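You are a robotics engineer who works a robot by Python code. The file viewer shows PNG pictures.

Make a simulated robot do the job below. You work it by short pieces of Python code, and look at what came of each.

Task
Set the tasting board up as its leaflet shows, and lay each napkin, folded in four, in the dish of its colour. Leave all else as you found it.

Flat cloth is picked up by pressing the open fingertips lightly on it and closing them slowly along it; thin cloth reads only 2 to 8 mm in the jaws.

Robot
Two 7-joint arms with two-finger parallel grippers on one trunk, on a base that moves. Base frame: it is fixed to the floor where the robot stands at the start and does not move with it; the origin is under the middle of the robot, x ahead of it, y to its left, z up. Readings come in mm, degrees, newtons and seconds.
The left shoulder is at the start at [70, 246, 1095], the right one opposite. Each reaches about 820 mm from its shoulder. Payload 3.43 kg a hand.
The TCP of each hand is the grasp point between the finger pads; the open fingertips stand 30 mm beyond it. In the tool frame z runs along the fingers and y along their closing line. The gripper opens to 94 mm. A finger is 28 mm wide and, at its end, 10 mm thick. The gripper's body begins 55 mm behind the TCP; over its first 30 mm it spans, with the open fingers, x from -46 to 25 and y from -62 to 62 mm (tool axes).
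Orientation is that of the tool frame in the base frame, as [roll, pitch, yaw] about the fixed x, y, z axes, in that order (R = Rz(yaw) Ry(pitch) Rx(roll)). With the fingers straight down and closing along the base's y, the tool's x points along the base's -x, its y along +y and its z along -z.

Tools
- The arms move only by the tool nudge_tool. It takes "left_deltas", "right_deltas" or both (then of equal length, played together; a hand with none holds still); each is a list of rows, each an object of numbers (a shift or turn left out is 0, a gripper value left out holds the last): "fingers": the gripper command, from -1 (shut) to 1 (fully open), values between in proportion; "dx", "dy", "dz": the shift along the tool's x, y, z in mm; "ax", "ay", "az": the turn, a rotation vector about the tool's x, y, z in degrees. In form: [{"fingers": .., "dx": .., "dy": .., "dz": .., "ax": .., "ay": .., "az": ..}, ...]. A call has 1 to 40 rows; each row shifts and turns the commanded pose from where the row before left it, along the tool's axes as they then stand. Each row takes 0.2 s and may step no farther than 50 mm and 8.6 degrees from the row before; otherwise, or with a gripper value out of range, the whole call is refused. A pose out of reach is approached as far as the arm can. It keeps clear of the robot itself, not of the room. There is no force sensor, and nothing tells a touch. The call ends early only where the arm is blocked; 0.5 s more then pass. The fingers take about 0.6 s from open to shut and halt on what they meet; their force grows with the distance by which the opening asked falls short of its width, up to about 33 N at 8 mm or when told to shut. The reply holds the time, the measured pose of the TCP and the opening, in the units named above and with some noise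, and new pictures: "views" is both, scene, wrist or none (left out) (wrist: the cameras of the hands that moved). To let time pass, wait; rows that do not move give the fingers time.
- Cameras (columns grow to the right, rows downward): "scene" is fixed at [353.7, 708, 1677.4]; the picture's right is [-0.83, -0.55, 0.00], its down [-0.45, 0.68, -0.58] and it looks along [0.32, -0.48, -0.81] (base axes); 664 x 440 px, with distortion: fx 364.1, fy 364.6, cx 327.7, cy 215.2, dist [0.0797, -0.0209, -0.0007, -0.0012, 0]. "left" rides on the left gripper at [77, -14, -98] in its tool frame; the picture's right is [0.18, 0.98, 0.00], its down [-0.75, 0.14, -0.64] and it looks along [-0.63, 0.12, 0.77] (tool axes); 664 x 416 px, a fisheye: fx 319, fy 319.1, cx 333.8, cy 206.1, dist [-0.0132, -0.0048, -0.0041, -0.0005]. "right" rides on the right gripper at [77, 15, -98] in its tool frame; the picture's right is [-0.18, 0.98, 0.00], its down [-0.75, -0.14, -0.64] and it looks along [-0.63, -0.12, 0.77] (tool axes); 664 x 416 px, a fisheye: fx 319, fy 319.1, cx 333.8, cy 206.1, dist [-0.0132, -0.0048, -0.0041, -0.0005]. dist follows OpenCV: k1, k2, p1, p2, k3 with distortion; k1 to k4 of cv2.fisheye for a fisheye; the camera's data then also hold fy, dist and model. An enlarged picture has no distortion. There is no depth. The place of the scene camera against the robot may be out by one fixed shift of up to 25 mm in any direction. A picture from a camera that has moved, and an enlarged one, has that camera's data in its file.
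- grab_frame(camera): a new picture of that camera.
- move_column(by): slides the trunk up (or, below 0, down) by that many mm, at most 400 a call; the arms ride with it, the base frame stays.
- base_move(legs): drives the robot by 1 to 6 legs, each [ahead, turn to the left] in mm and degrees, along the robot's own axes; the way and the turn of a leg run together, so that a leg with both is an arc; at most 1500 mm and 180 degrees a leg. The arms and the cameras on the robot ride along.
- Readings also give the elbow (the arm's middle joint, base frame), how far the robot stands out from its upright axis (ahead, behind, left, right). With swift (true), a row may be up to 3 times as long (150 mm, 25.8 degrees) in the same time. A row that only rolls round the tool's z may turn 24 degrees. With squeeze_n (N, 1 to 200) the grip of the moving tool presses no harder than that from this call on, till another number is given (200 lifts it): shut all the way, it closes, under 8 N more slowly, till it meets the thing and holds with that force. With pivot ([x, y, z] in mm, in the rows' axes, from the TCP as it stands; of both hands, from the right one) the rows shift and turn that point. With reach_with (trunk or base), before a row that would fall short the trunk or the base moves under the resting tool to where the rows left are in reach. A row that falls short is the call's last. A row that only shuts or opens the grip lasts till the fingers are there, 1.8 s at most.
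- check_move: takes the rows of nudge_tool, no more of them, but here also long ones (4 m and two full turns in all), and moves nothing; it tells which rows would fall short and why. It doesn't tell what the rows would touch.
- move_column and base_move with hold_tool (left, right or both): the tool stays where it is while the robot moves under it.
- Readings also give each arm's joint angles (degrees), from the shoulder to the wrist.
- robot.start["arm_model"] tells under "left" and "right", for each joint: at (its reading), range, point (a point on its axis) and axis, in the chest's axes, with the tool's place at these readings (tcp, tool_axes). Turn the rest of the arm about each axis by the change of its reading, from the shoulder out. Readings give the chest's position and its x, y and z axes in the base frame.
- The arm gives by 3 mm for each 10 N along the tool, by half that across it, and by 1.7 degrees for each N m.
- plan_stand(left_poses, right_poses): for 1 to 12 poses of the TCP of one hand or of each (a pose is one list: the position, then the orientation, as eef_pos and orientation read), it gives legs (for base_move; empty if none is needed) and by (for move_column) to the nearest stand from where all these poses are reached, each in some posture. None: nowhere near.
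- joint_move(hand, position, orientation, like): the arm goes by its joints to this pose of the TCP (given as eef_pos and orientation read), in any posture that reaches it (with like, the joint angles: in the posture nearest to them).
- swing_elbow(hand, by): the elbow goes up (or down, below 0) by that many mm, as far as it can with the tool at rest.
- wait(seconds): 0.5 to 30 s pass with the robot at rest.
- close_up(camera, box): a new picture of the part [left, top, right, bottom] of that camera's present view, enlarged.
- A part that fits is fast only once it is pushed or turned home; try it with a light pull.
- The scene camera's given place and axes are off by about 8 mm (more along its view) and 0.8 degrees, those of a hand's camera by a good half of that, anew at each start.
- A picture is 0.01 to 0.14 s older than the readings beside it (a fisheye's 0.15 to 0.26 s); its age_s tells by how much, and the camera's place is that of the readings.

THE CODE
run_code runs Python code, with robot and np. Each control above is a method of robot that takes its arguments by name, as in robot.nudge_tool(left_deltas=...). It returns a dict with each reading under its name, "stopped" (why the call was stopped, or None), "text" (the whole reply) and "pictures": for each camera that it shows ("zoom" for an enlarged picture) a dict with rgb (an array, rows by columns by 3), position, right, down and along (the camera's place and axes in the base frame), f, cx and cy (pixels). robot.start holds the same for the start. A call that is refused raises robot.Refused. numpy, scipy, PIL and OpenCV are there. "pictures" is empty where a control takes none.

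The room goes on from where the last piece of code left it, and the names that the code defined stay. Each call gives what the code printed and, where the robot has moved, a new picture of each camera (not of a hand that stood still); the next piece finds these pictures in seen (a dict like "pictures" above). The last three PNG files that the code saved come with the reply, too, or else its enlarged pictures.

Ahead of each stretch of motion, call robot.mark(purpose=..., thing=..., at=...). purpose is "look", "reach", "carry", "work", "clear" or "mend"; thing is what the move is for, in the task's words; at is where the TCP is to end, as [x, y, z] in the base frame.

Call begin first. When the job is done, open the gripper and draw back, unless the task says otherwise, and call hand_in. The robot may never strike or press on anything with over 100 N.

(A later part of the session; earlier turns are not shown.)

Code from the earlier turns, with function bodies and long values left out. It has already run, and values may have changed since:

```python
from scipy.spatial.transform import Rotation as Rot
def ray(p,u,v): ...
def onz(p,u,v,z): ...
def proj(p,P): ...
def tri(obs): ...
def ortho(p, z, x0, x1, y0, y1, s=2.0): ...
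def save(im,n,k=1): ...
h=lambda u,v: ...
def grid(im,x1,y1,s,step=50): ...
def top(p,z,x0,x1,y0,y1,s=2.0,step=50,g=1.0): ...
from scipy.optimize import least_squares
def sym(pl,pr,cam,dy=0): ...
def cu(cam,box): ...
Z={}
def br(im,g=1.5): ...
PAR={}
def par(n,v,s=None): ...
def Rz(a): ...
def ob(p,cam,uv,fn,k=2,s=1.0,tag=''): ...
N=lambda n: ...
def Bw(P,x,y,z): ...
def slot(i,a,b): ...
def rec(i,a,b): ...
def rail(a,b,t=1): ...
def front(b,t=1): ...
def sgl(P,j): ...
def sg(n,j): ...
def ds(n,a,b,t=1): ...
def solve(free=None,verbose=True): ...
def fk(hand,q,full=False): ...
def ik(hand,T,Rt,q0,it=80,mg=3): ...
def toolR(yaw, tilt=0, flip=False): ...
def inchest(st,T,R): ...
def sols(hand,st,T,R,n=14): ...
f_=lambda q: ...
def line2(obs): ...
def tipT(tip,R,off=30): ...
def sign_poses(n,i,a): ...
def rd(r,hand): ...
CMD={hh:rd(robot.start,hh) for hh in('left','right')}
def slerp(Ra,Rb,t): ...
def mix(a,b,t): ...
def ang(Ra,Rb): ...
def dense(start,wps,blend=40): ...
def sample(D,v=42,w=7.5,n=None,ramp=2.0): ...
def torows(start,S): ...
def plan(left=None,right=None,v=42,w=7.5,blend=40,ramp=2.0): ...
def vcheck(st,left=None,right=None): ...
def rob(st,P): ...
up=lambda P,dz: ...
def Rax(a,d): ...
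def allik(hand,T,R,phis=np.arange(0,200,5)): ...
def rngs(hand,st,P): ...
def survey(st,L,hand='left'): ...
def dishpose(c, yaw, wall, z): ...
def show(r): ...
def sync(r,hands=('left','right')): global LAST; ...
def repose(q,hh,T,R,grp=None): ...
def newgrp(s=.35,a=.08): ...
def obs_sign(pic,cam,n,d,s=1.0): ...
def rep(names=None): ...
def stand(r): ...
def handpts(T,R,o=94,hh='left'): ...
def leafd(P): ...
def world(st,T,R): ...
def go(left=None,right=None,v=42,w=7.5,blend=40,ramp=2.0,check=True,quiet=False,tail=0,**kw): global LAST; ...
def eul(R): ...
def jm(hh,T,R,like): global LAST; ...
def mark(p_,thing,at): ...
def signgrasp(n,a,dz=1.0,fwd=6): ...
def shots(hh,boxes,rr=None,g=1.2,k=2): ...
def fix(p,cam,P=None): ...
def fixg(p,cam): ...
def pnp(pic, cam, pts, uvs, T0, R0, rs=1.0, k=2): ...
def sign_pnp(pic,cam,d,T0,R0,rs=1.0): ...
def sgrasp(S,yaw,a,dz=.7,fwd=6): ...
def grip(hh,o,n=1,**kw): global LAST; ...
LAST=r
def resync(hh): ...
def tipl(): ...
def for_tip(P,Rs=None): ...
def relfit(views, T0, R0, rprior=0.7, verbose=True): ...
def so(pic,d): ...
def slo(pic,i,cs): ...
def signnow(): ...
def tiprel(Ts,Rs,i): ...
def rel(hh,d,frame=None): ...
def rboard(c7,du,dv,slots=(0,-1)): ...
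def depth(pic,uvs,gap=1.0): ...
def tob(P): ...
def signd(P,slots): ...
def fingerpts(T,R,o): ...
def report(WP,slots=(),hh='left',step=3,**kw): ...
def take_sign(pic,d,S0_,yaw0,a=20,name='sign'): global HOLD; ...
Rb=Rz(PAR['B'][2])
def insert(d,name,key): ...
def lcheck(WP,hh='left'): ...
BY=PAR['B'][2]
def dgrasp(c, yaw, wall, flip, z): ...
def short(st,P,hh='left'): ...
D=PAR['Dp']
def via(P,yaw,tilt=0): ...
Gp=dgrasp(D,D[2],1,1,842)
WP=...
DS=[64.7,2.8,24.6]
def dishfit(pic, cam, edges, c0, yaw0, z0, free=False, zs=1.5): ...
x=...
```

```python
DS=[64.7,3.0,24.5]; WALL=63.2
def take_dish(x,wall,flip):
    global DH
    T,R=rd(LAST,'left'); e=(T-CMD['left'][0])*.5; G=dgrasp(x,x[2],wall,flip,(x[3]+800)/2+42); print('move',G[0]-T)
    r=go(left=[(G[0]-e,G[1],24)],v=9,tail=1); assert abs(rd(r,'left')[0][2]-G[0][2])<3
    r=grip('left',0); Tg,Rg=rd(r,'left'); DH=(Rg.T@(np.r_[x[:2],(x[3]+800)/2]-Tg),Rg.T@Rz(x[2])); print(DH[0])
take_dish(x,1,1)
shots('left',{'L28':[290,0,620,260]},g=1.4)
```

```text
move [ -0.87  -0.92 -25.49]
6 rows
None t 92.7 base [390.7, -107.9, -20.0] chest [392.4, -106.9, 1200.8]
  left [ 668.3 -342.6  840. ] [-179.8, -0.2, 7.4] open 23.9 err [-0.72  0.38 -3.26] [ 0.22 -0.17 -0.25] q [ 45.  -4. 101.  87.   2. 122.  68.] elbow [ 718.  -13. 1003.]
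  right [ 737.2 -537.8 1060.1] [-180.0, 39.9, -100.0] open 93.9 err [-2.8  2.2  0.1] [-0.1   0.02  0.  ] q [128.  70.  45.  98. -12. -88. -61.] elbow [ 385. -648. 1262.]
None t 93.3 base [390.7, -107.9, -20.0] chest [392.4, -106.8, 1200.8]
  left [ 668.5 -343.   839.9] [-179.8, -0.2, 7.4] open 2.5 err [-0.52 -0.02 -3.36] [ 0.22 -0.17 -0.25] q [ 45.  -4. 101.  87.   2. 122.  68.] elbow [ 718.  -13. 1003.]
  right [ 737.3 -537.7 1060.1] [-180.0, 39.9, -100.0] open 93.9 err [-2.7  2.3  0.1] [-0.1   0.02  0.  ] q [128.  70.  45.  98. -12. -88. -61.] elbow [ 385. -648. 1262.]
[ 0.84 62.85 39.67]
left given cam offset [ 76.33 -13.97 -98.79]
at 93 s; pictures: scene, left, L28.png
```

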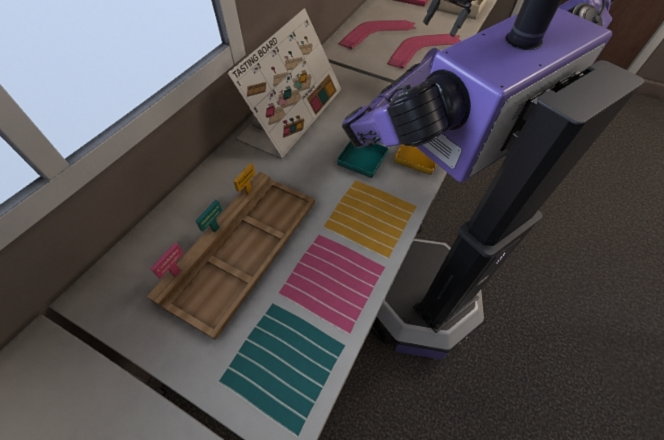

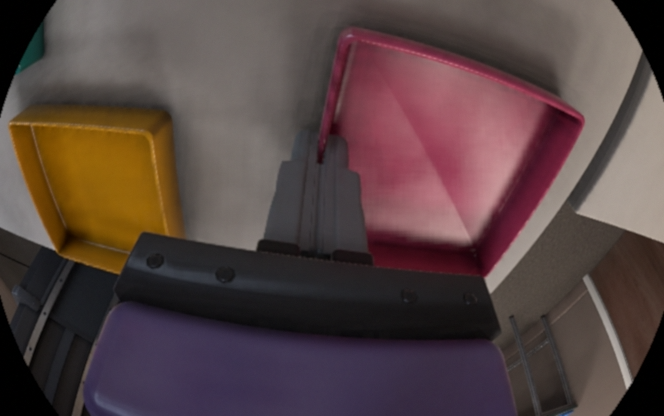

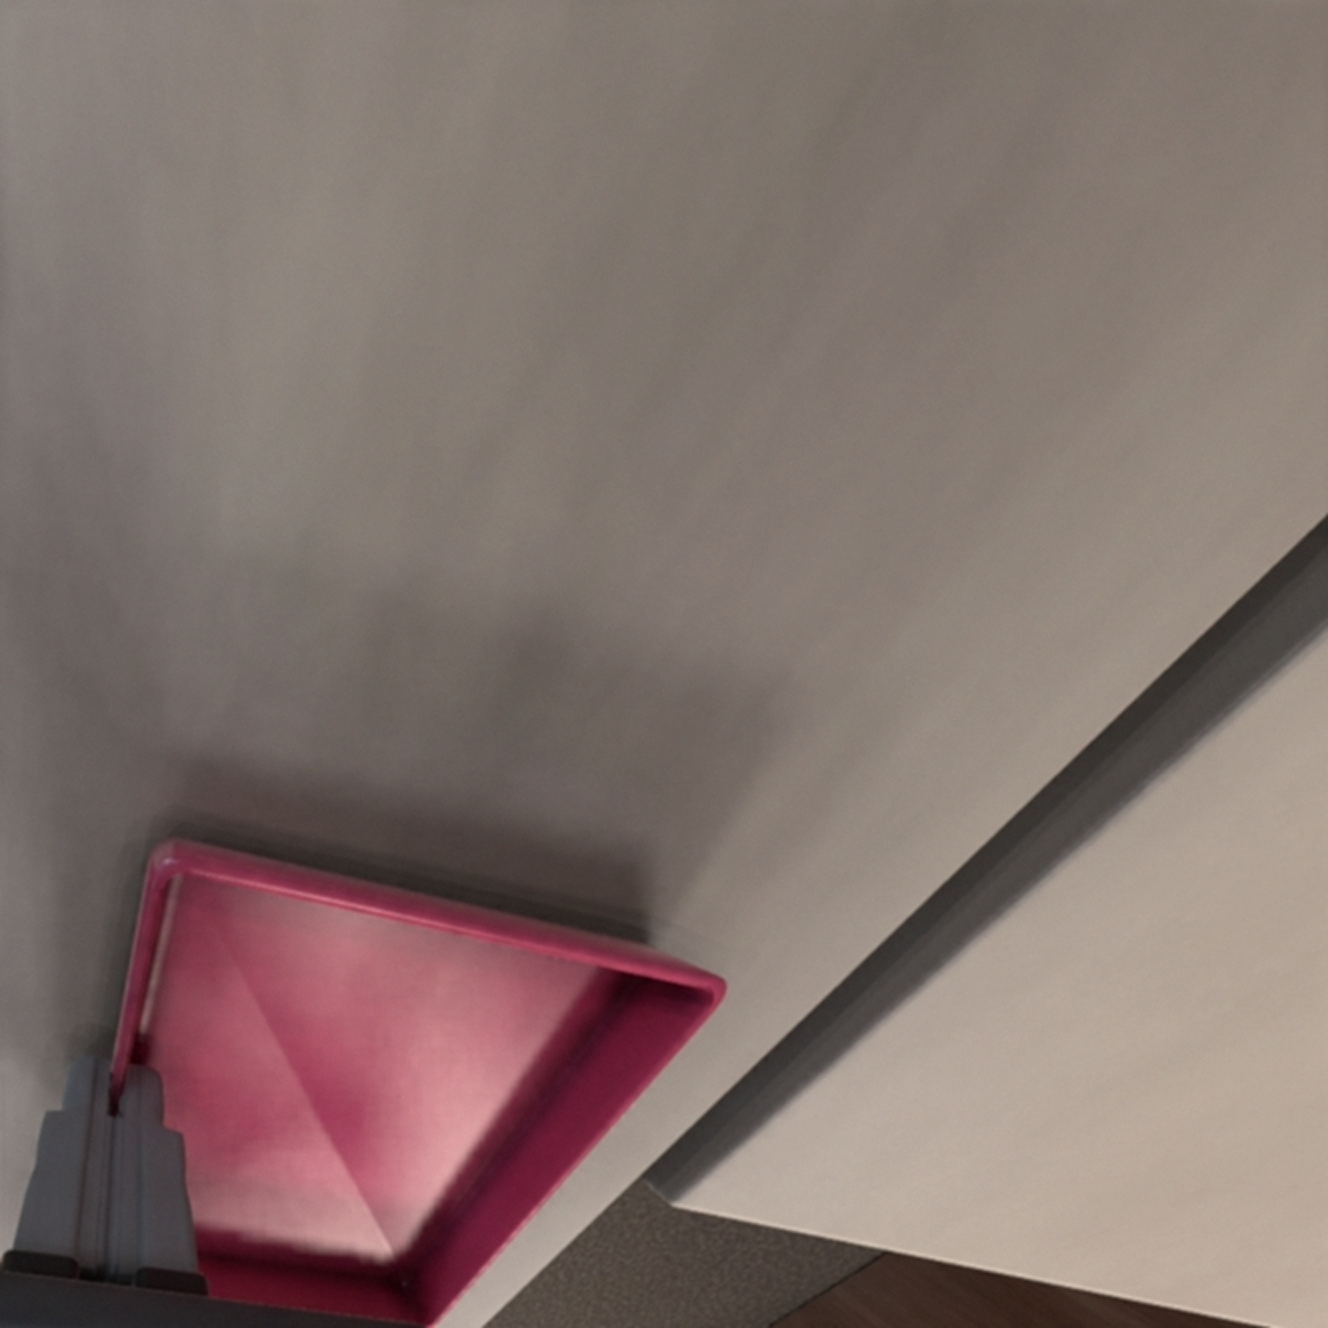

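```python
x=dishfit(Z['L28'],'left',[(1,'o',1,[(145,880),(114,1060)]),(0,'i',1,[(200,876),(590,962)]),(0,'o',0,[(190,841),(630,941)]),(3,'o',1,[(705,1015),(450,1302)])],x,x[2],800,zs=3)
Tg,Rg=rd(LAST,'left'); print(Rg.T@(np.r_[x[:2],x[3]]-Tg))
CMD['left']=(CMD['left'][0]+[0,0,-2.5],CMD['left'][1])
DH=(np.array([0.6,63.2,40.0]),toolR(180).T)
def for_dish(P,yaw):
    R=Rz(yaw)@DH[1].T; return np.array(P,float)-R@DH[0],R
cp=rec(1,0,0)(PAR); A=for_dish(cp+Rb@[1.5,1.5,8],BY); print(A[0],eul(A[1]))
T0,R0=CMD['left']
WP=[(T0+[0,0,60],R0),(np.array([800,-90,905.]),R0),(np.array([830,160,905.]),A[1]),(np.array([805,450,905.]),A[1]),up(A,32),A]
report(WP,[-1,0,1],blend=50,ramp=3,step=3)
def dishpts(T,R): return T+(DH[0]+np.array([[a,b,z] for a in(-65,0,65) for b in(-65,0,65) for z in(0,25)])@DH[1].T)@R.T
print([(round(signd(dishpts(T,R),[-1,0,1])),round(dishpts(T,R)[:,2].min())) for T,R,_ in plan(left=WP,blend=50,ramp=3)['left']])
```

```text
dish [ 676.5  -404.83    7.3   797.83   64.7     3.     24.5 ] res 0.5288638645849488
[-0.17 62.49 41.85]
[803.09 606.84 867.  ] [180.0, 0.0, 5.545471323001247]
28 every row is in reach
   [ 669. -343.  850.] leaf 289 low 820 signs 541.0
   [ 699. -284.  902.] leaf 284 low 872 signs 484.2
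   [ 756. -174.  904.] leaf 227 low 874 signs 362.8
   [803. -60. 905.] leaf 178 low 875 signs 241.3
   [818.  64. 905.] leaf 154 low 875 signs 138.3
   [827. 188. 905.] leaf 186 low 875 signs 85.9
   [817. 311. 905.] leaf 262 low 875 signs 85.5
   [807. 435. 905.] leaf 365 low 875 signs 84.3
   [804. 559. 901.] leaf 475 low 871 signs 77.7
   [803. 607. 867.] leaf 515 low 837 signs 49.0
[(582, 810), (581, 834), (556, 858), (515, 862), (474, 862), (433, 863), (392, 864), (352, 864), (311, 865), (270, 865), (229, 865), (189, 865), (149, 865), (110, 865), (73, 865), (49, 865), (47, 865), (47, 865), (46, 865), (46, 865), (46, 865), (45, 865), (43, 864), (39, 862), (36, 861), (33, 855), (34, 837), (39, 827)]
at 93 s; pictures: scene
```

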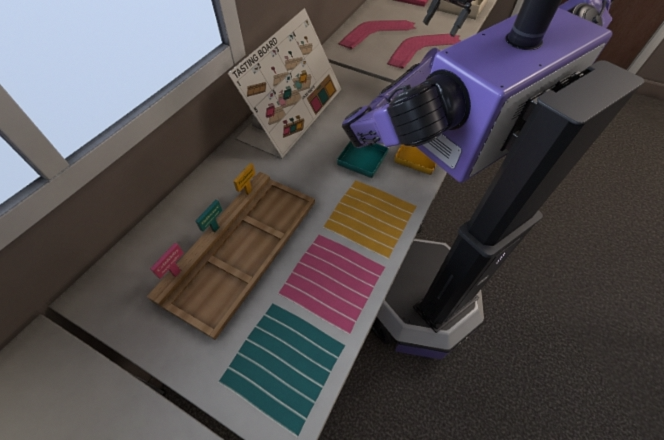

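```python
DH=(np.array([0.2,63.2,41.0]),toolR(180).T); A=for_dish(cp+Rb@[1.5,1.5,9],BY); WP[-2:]=[up(A,32),A]
mark('carry','pink dish',A[0]-[0,0,17]); r=go(left=WP,blend=50,ramp=3,tail=2)
shots('left',{'L29':[250,0,560,230]},g=1.4); shots('right',{'R29':[350,170,420,225]},g=1.6)
Z['s29']=cu('scene',[140,255,265,345]); save(br(Z['s29']['rgb']),'s29.png',2)
```

```text
30 rows
None t 99.5 base [390.7, -107.9, -20.0] chest [392.2, -106.1, 1198.5]
  left [805.4 606.4 872.8] [-179.8, 0.1, 5.8] open 2.5 err [ 1.92 -0.48  3.8 ] [0.19 0.12 0.25] q [ 51. 103.  78.  52. 113.  69. -57.] elbow [ 606.  384. 1217.]
  right [ 737.1 -537.3 1060.4] [-180.0, 39.9, -100.0] open 93.9 err [-2.9  2.7  0.4] [-0.1   0.02  0.  ] q [128.  70.  45.  98. -12. -88. -61.] elbow [ 383. -646. 1257.]
left given cam offset [ 75.71 -14.14 -97.08]
right given cam offset [ 78.09  12.5  -96.84]
at 99 s; pictures: scene, left, L29.png, R29.png, s29.png
```

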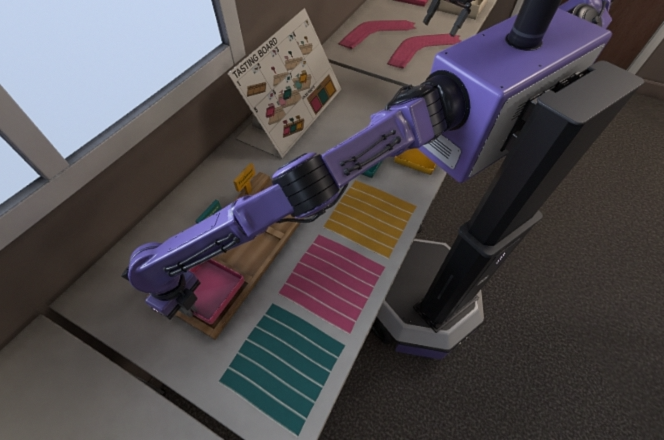

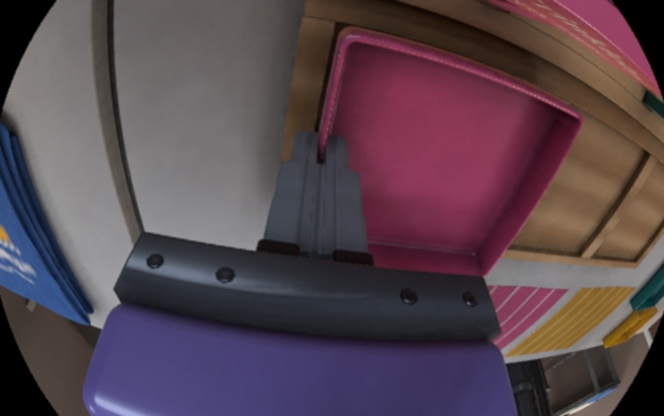

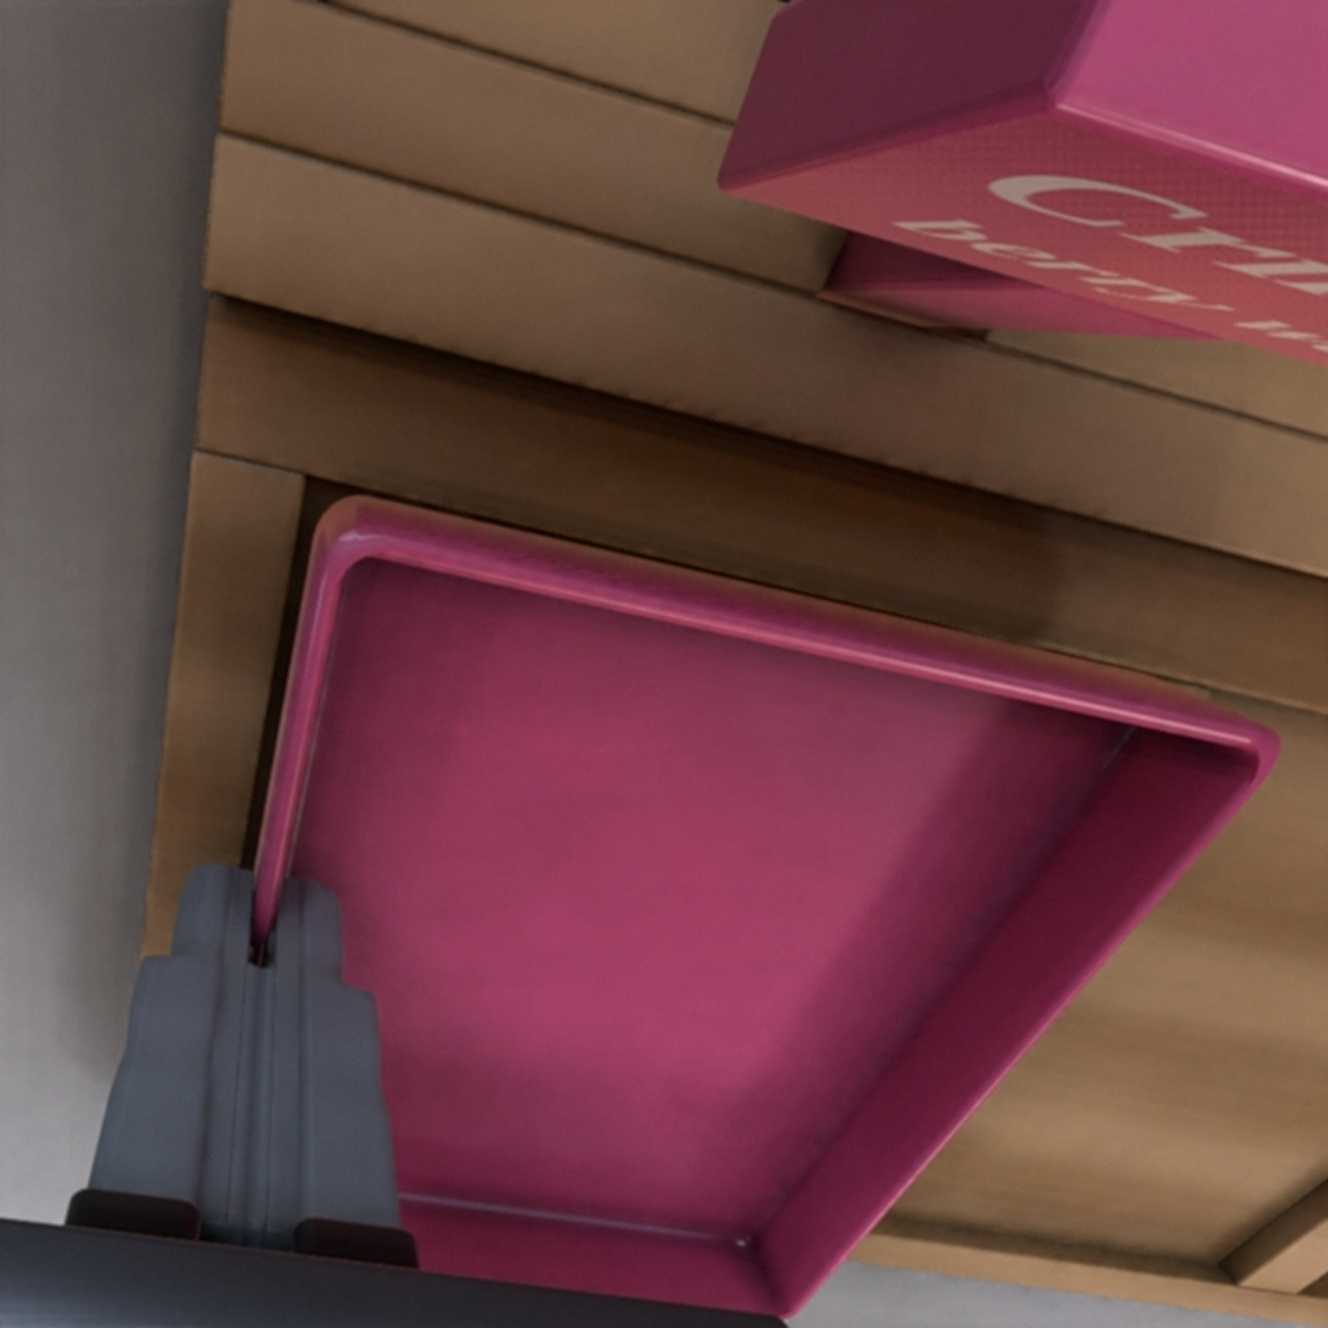

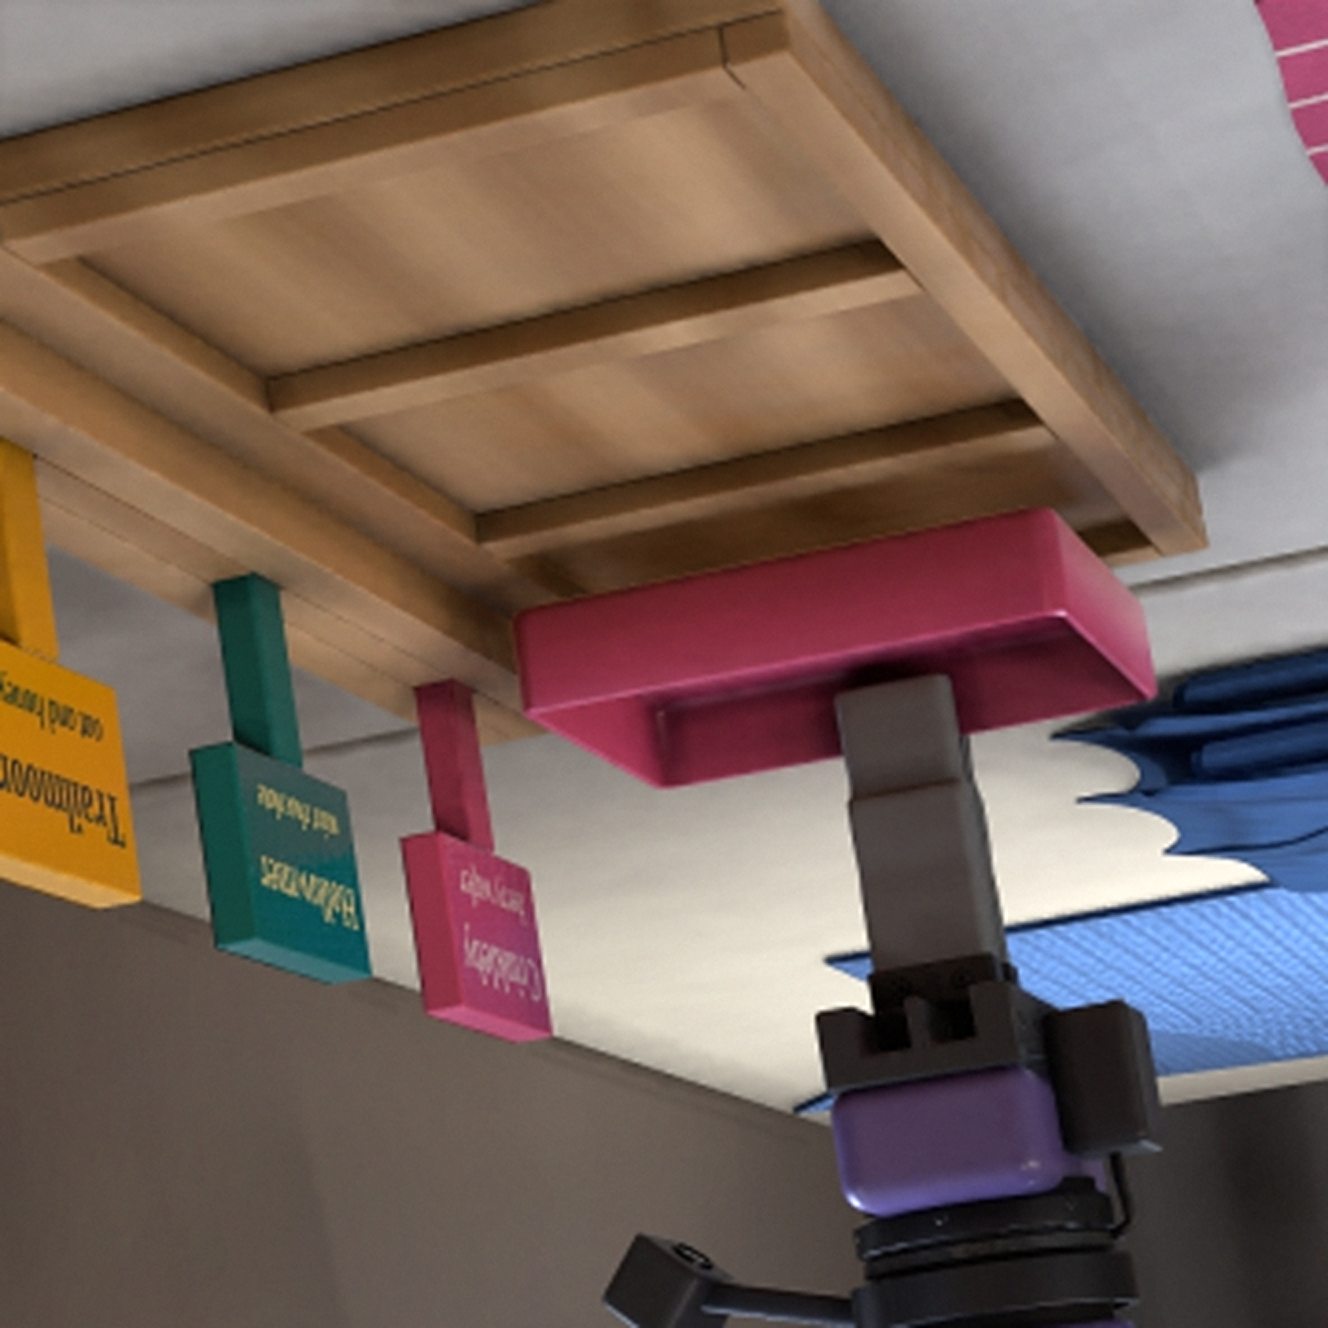

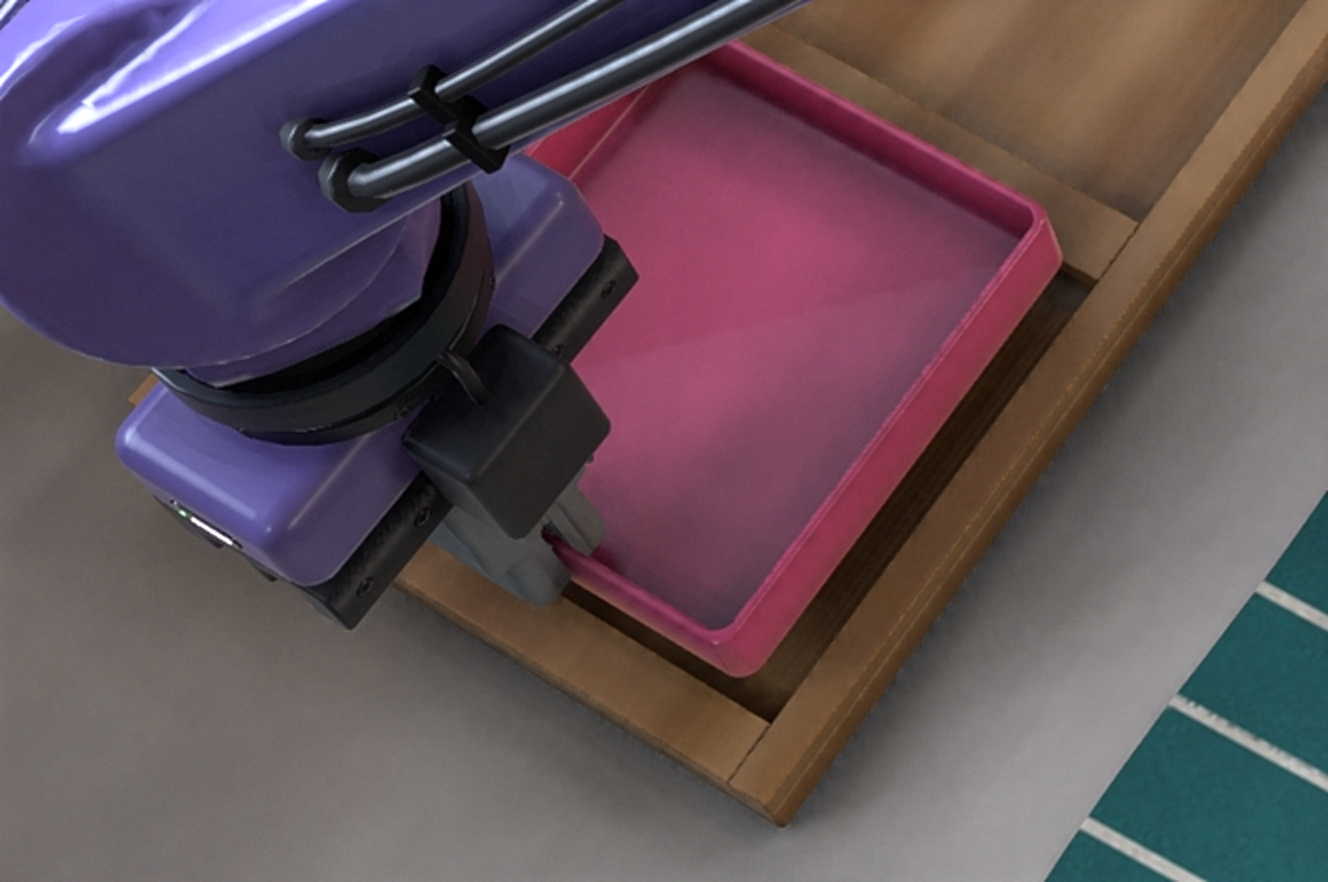

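```python
def relfit2(views,T0,R0,rprior=.7):
    # each obs: (pic, points (1 = a point, 2 = a line), [uv...], part?)
    n=len(views)
    def res(x):
        Rs=Rot.from_rotvec(np.radians(x[3:6])).as_matrix()@R0; r=list(x[3:6]/rprior)+list((x[:3]-T0)/4)
        for i,(cam,pic,obs) in enumerate(views):
            g=x[6+6*i:12+6*i]; Rg=Rot.from_rotvec(np.radians(g[3:])).as_matrix(); r+=list(g/np.array([.3]*3+[.03]*3 if cam=='scene' else [2]*3+[.4]*3))
            q=fix(pic,cam); q['position']=q['position']+g[:3]
            for k in('right','down','along'): q[k]=Rg@q[k]
            for P,uvs,part in obs:
                P=np.atleast_2d(P); U=proj(q,x[:3]+P@Rs.T if part else P)
                for uv in uvs:
                    e=U[0]-(np.array(uv)-.5)/2
                    if len(P)==1: r+=list(e)
                    else: t=U[1]-U[0]; r.append((t[0]*e[1]-t[1]*e[0])/np.linalg.norm(t))
        return np.array(r)
    s=least_squares(res,np.r_[T0,np.zeros(3+6*n)],loss='soft_l1',f_scale=1.5)
    print('rms',np.sqrt(np.mean(s.fun**2)),'max',abs(s.fun).max(),'cams',s.x[6:].reshape(n,6))
    return s.x[:3],Rot.from_rotvec(np.radians(s.x[3:6])).as_matrix()@R0
def de(w,io,tp,*uvs):
    S=DS[0]-DS[1]*(io=='i')-.3*(io=='o'); return (np.array([Rz(90*w)@[S,b,DS[2]*tp+(.4 if not tp else -.3)] for b in(-40,40)]),uvs,1)
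def wp(fn,uv): return (fn(PAR),[uv],0)
def wl(f1,f2,*uvs): return (np.array([f1(PAR),f2(PAR)]),uvs,0)
def dishnow():
    T,R=rd(LAST,'left'); return T+R@DH[0],R@DH[1]
def dishrel(T,R,i):
    d=Rb.T@(T-rec(i,0,0)(PAR)); a=np.degrees(Rot.from_matrix(Rb.T@R).as_rotvec()); print('dish-recess (ahead,left,above frame)',d,'turn',a); return d,a
V=[('left',Z['L29'],[wp(rec(1,1,1),(305,476)),wl(rec(1,1,1),rec(1,-1,1),(243,860)),wl(rec(1,1,1),rec(1,1,-1),(196,451),(1210,690),(1328,711)),wp(rail(-1,1),(205,288)),wp(rec(0,-1,-1),(1238,1284)),
     de(1,'o',0,(316,535),(256,870)),de(1,'i',1,(338,590),(291,870)),de(0,'o',0,(400,501),(1100,668)),de(0,'i',1,(400,562),(1100,718)),de(3,'o',1,(1255,795),(830,1272))]),
   ('right',Z['R29'],[wp(rec(0,1,1),(477,545)),wp(rec(0,-1,1),(1046,422)),wp(rec(-1,1,1),(271,413)),wp(rec(-1,-1,1),(906,267)),wp(front(1),(1208,546)),wp(front(-1),(790,46)),wp(rec(1,-1,1),(1157,545)),
     de(3,'o',0,(540,606),(1030,510)),de(2,'o',0,(1060,518),(1135,594)),de(1,'o',1,(680,787),(1140,702)),de(0,'o',1,(535,722),(650,783))]),
   ('scene',Z['s29'],[wp(rec(1,-1,1),(771,723)),wp(rec(1,-1,-1),(1098,280)),wp(rec(0,-1,1),(1140,222)),wp(front(1),(774,806)),
     de(2,'o',0,(770,660),(1055,272)),de(1,'o',0,(580,584),(720,668)),de(3,'o',1,(760,52),(1030,200)),de(2,'i',1,(740,612),(1025,232))])]
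print('readings'); dishrel(*dishnow(),1)
dishrel(*relfit2(V[:1],*dishnow()),1); dishrel(*relfit2(V[1:],*dishnow()),1); d,a_=dishrel(*relfit2(V,*dishnow()),1)
```

```text
readings
dish-recess (ahead,left,above frame) [ 3.57  0.98 12.58] turn [0.2  0.1  0.25]
rms 0.9021887452952734 max 3.6919381380442613 cams [[ 0.12 -1.51  1.26 -0.15  0.05 -0.19]]
dish-recess (ahead,left,above frame) [ 2.97 -0.38 13.91] turn [ 0.21  0.05 -0.1 ]
rms 0.718706314288908 max 3.5969368184661334 cams [[ 1.98  0.9   0.3  -0.11  0.11  0.06]
 [ 0.03  0.05 -0.01  0.01 -0.   -0.  ]]
dish-recess (ahead,left,above frame) [ 2.92 -0.24 13.79] turn [0.48 0.5  0.45]
rms 0.8577944352505368 max 3.6141021155817725 cams [[ 0.71 -1.57  0.88 -0.12  0.29 -0.15]
 [ 1.73  0.86  0.37 -0.11  0.09  0.05]
 [ 0.03  0.05 -0.01  0.01 -0.   -0.01]]
dish-recess (ahead,left,above frame) [ 3.01 -0.49 13.8 ] turn [0.27 0.35 0.05]
at 99 s; pictures: none, as the robot has not moved
```

```python
r=go(left=[rel('left',[-3.0,0.4,-11.5])],v=5,tail=2)
shots('left',{'L30':[250,0,560,230]},g=1.6)
Z['s30']=cu('scene',[140,255,265,345]); save(br(Z['s30']['rgb']),'s30.png',2)
```

```text
6 rows
None t 100.7 base [390.7, -107.9, -20.0] chest [392.5, -106.0, 1198.5]
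  left [803.2 606.  858.9] [-179.8, 0.1, 5.8] open 2.5 err [ 2.74 -0.99  1.4 ] [0.19 0.12 0.25] q [ 52. 102.  75.  51. 116.  67. -58.] elbow [ 612.  382. 1214.]
  right [ 737.4 -537.2 1060.3] [-180.0, 39.9, -100.0] open 93.9 err [-2.6  2.8  0.3] [-0.1   0.02  0.  ] q [128.  70.  45.  98. -12. -88. -61.] elbow [ 386. -646. 1260.]
left given cam offset [ 75.51 -16.08 -98.08]
at 101 s; pictures: scene, left, L30.png, s30.png
```

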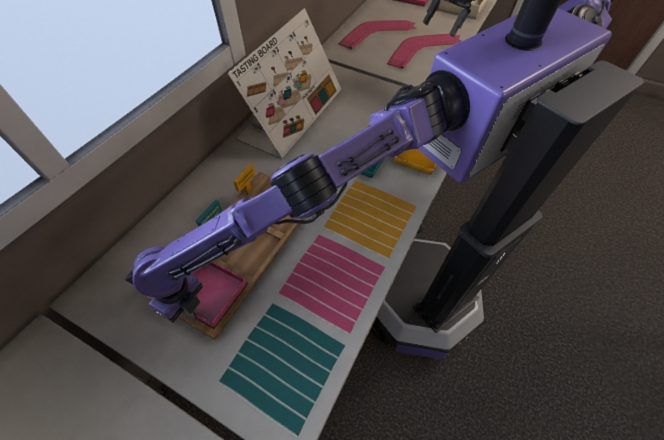

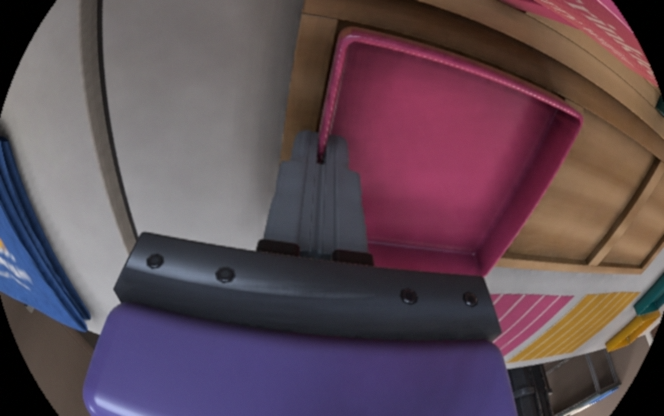

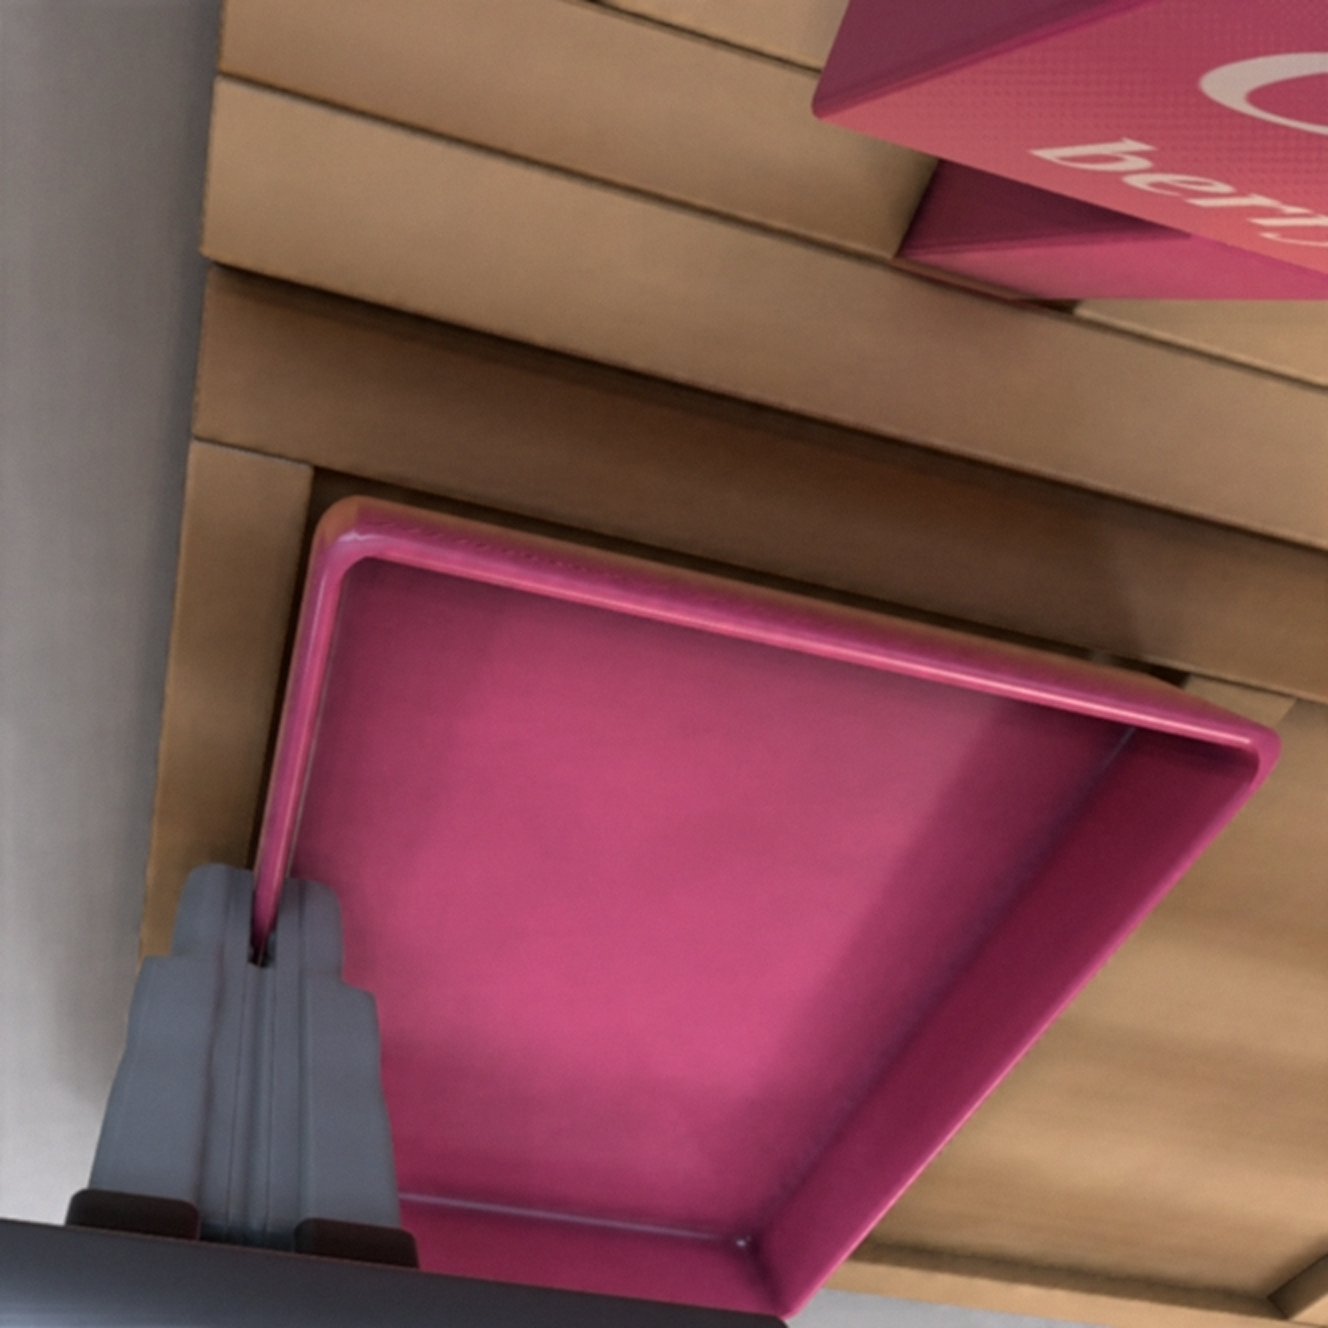

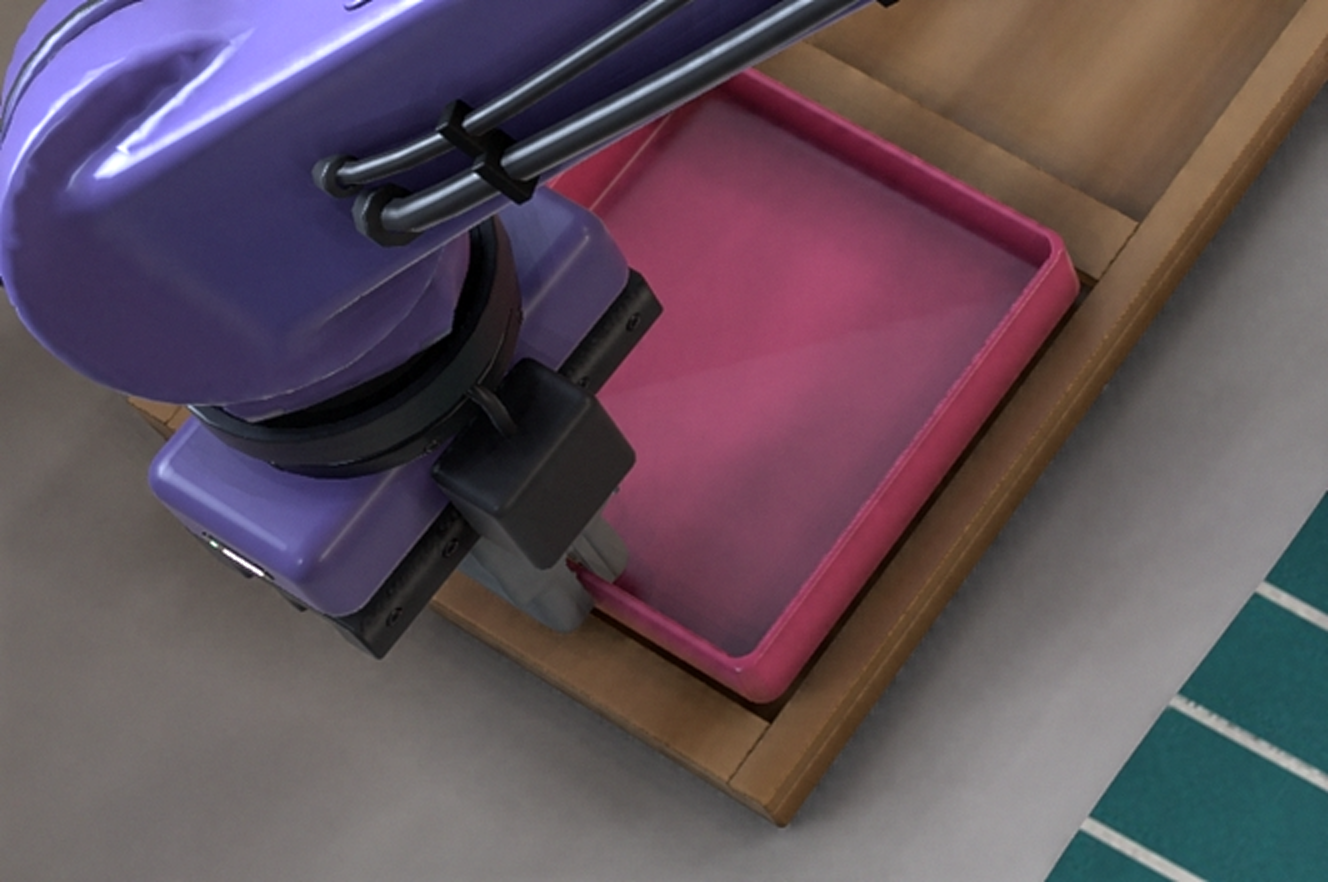

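```python
V=[('left',Z['L30'],[wp(rec(1,1,1),(314,465)),wl(rec(1,1,1),rec(1,-1,1),(249,860)),wp(rec(1,1,-1),(1188,675)),wp(rec(0,1,1),(1295,699)),wp(rail(-1,1),(202,254)),wp(rec(0,-1,-1),(1284,1320)),
     de(1,'o',0,(316,535),(256,870)),de(1,'i',1,(338,590),(291,870)),de(0,'o',0,(400,501),(1100,668)),de(0,'i',1,(400,562),(1100,718)),de(3,'o',1,(1255,795),(830,1272))]),
   ('scene',Z['s30'],[wp(rec(1,-1,1),(771,723)),wp(rec(1,-1,-1),(1098,280)),wp(rec(0,-1,1),(1140,222)),wp(front(1),(774,806)),
     de(2,'o',0,(790,686),(1074,300)),de(1,'o',0,(600,610),(740,694)),de(3,'o',1,(780,80),(1048,228)),de(2,'i',1,(760,640),(1044,260))])]
d,a_=dishrel(*relfit2(V,*dishnow()),1)
assert abs(d[:2]).max()<1.6
mark('work','pink dish',rel('left',[0,0,-d[2]-8])[0])
r=go(left=[rel('left',[-d[0]*.7,-d[1]*.7,-1]),rel('left',[-d[0]*.7,-d[1]*.7,-d[2]-8-4])],v=3,blend=.5,tail=2)
shots('left',{'L31':[250,0,560,230]},g=1.6); shots('right',{'R31':[350,170,420,225]},g=1.6)
Z['s31']=cu('scene',[140,255,265,345]); save(br(Z['s31']['rgb']),'s31.png',2)
```

```text
rms 0.9299158760872317 max 3.8957742258088253 cams [[-0.3  -0.8   1.72 -0.18  0.14 -0.07]
 [ 0.02  0.04 -0.05  0.01  0.   -0.  ]]
dish-recess (ahead,left,above frame) [ 0.27 -0.08  0.48] turn [0.02 0.13 0.04]
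8 rows
None t 102.4 base [390.7, -107.9, -20.0] chest [390.1, -108.0, 1201.1]
  left [803.8 607.2 852.8] [-179.7, -0.3, 5.8] open 2.5 err [3.54 0.18 7.78] [ 0.33 -0.27  0.26] q [ 53. 100.  72.  50. 118.  66. -59.] elbow [ 615.  382. 1209.]
  right [ 737.5 -539.9 1058.9] [180.0, 40.1, -99.9] open 93.9 err [-2.5  0.1 -1.1] [ 0.1  -0.02  0.1 ] q [128.  70.  45.  98. -12. -88. -61.] elbow [ 386. -646. 1260.]
left given cam offset [ 74.01 -14.65 -96.74]
right given cam offset [ 77.51  14.27 -97.95]
at 102 s; pictures: scene, left, L31.png, R31.png, s31.png
```

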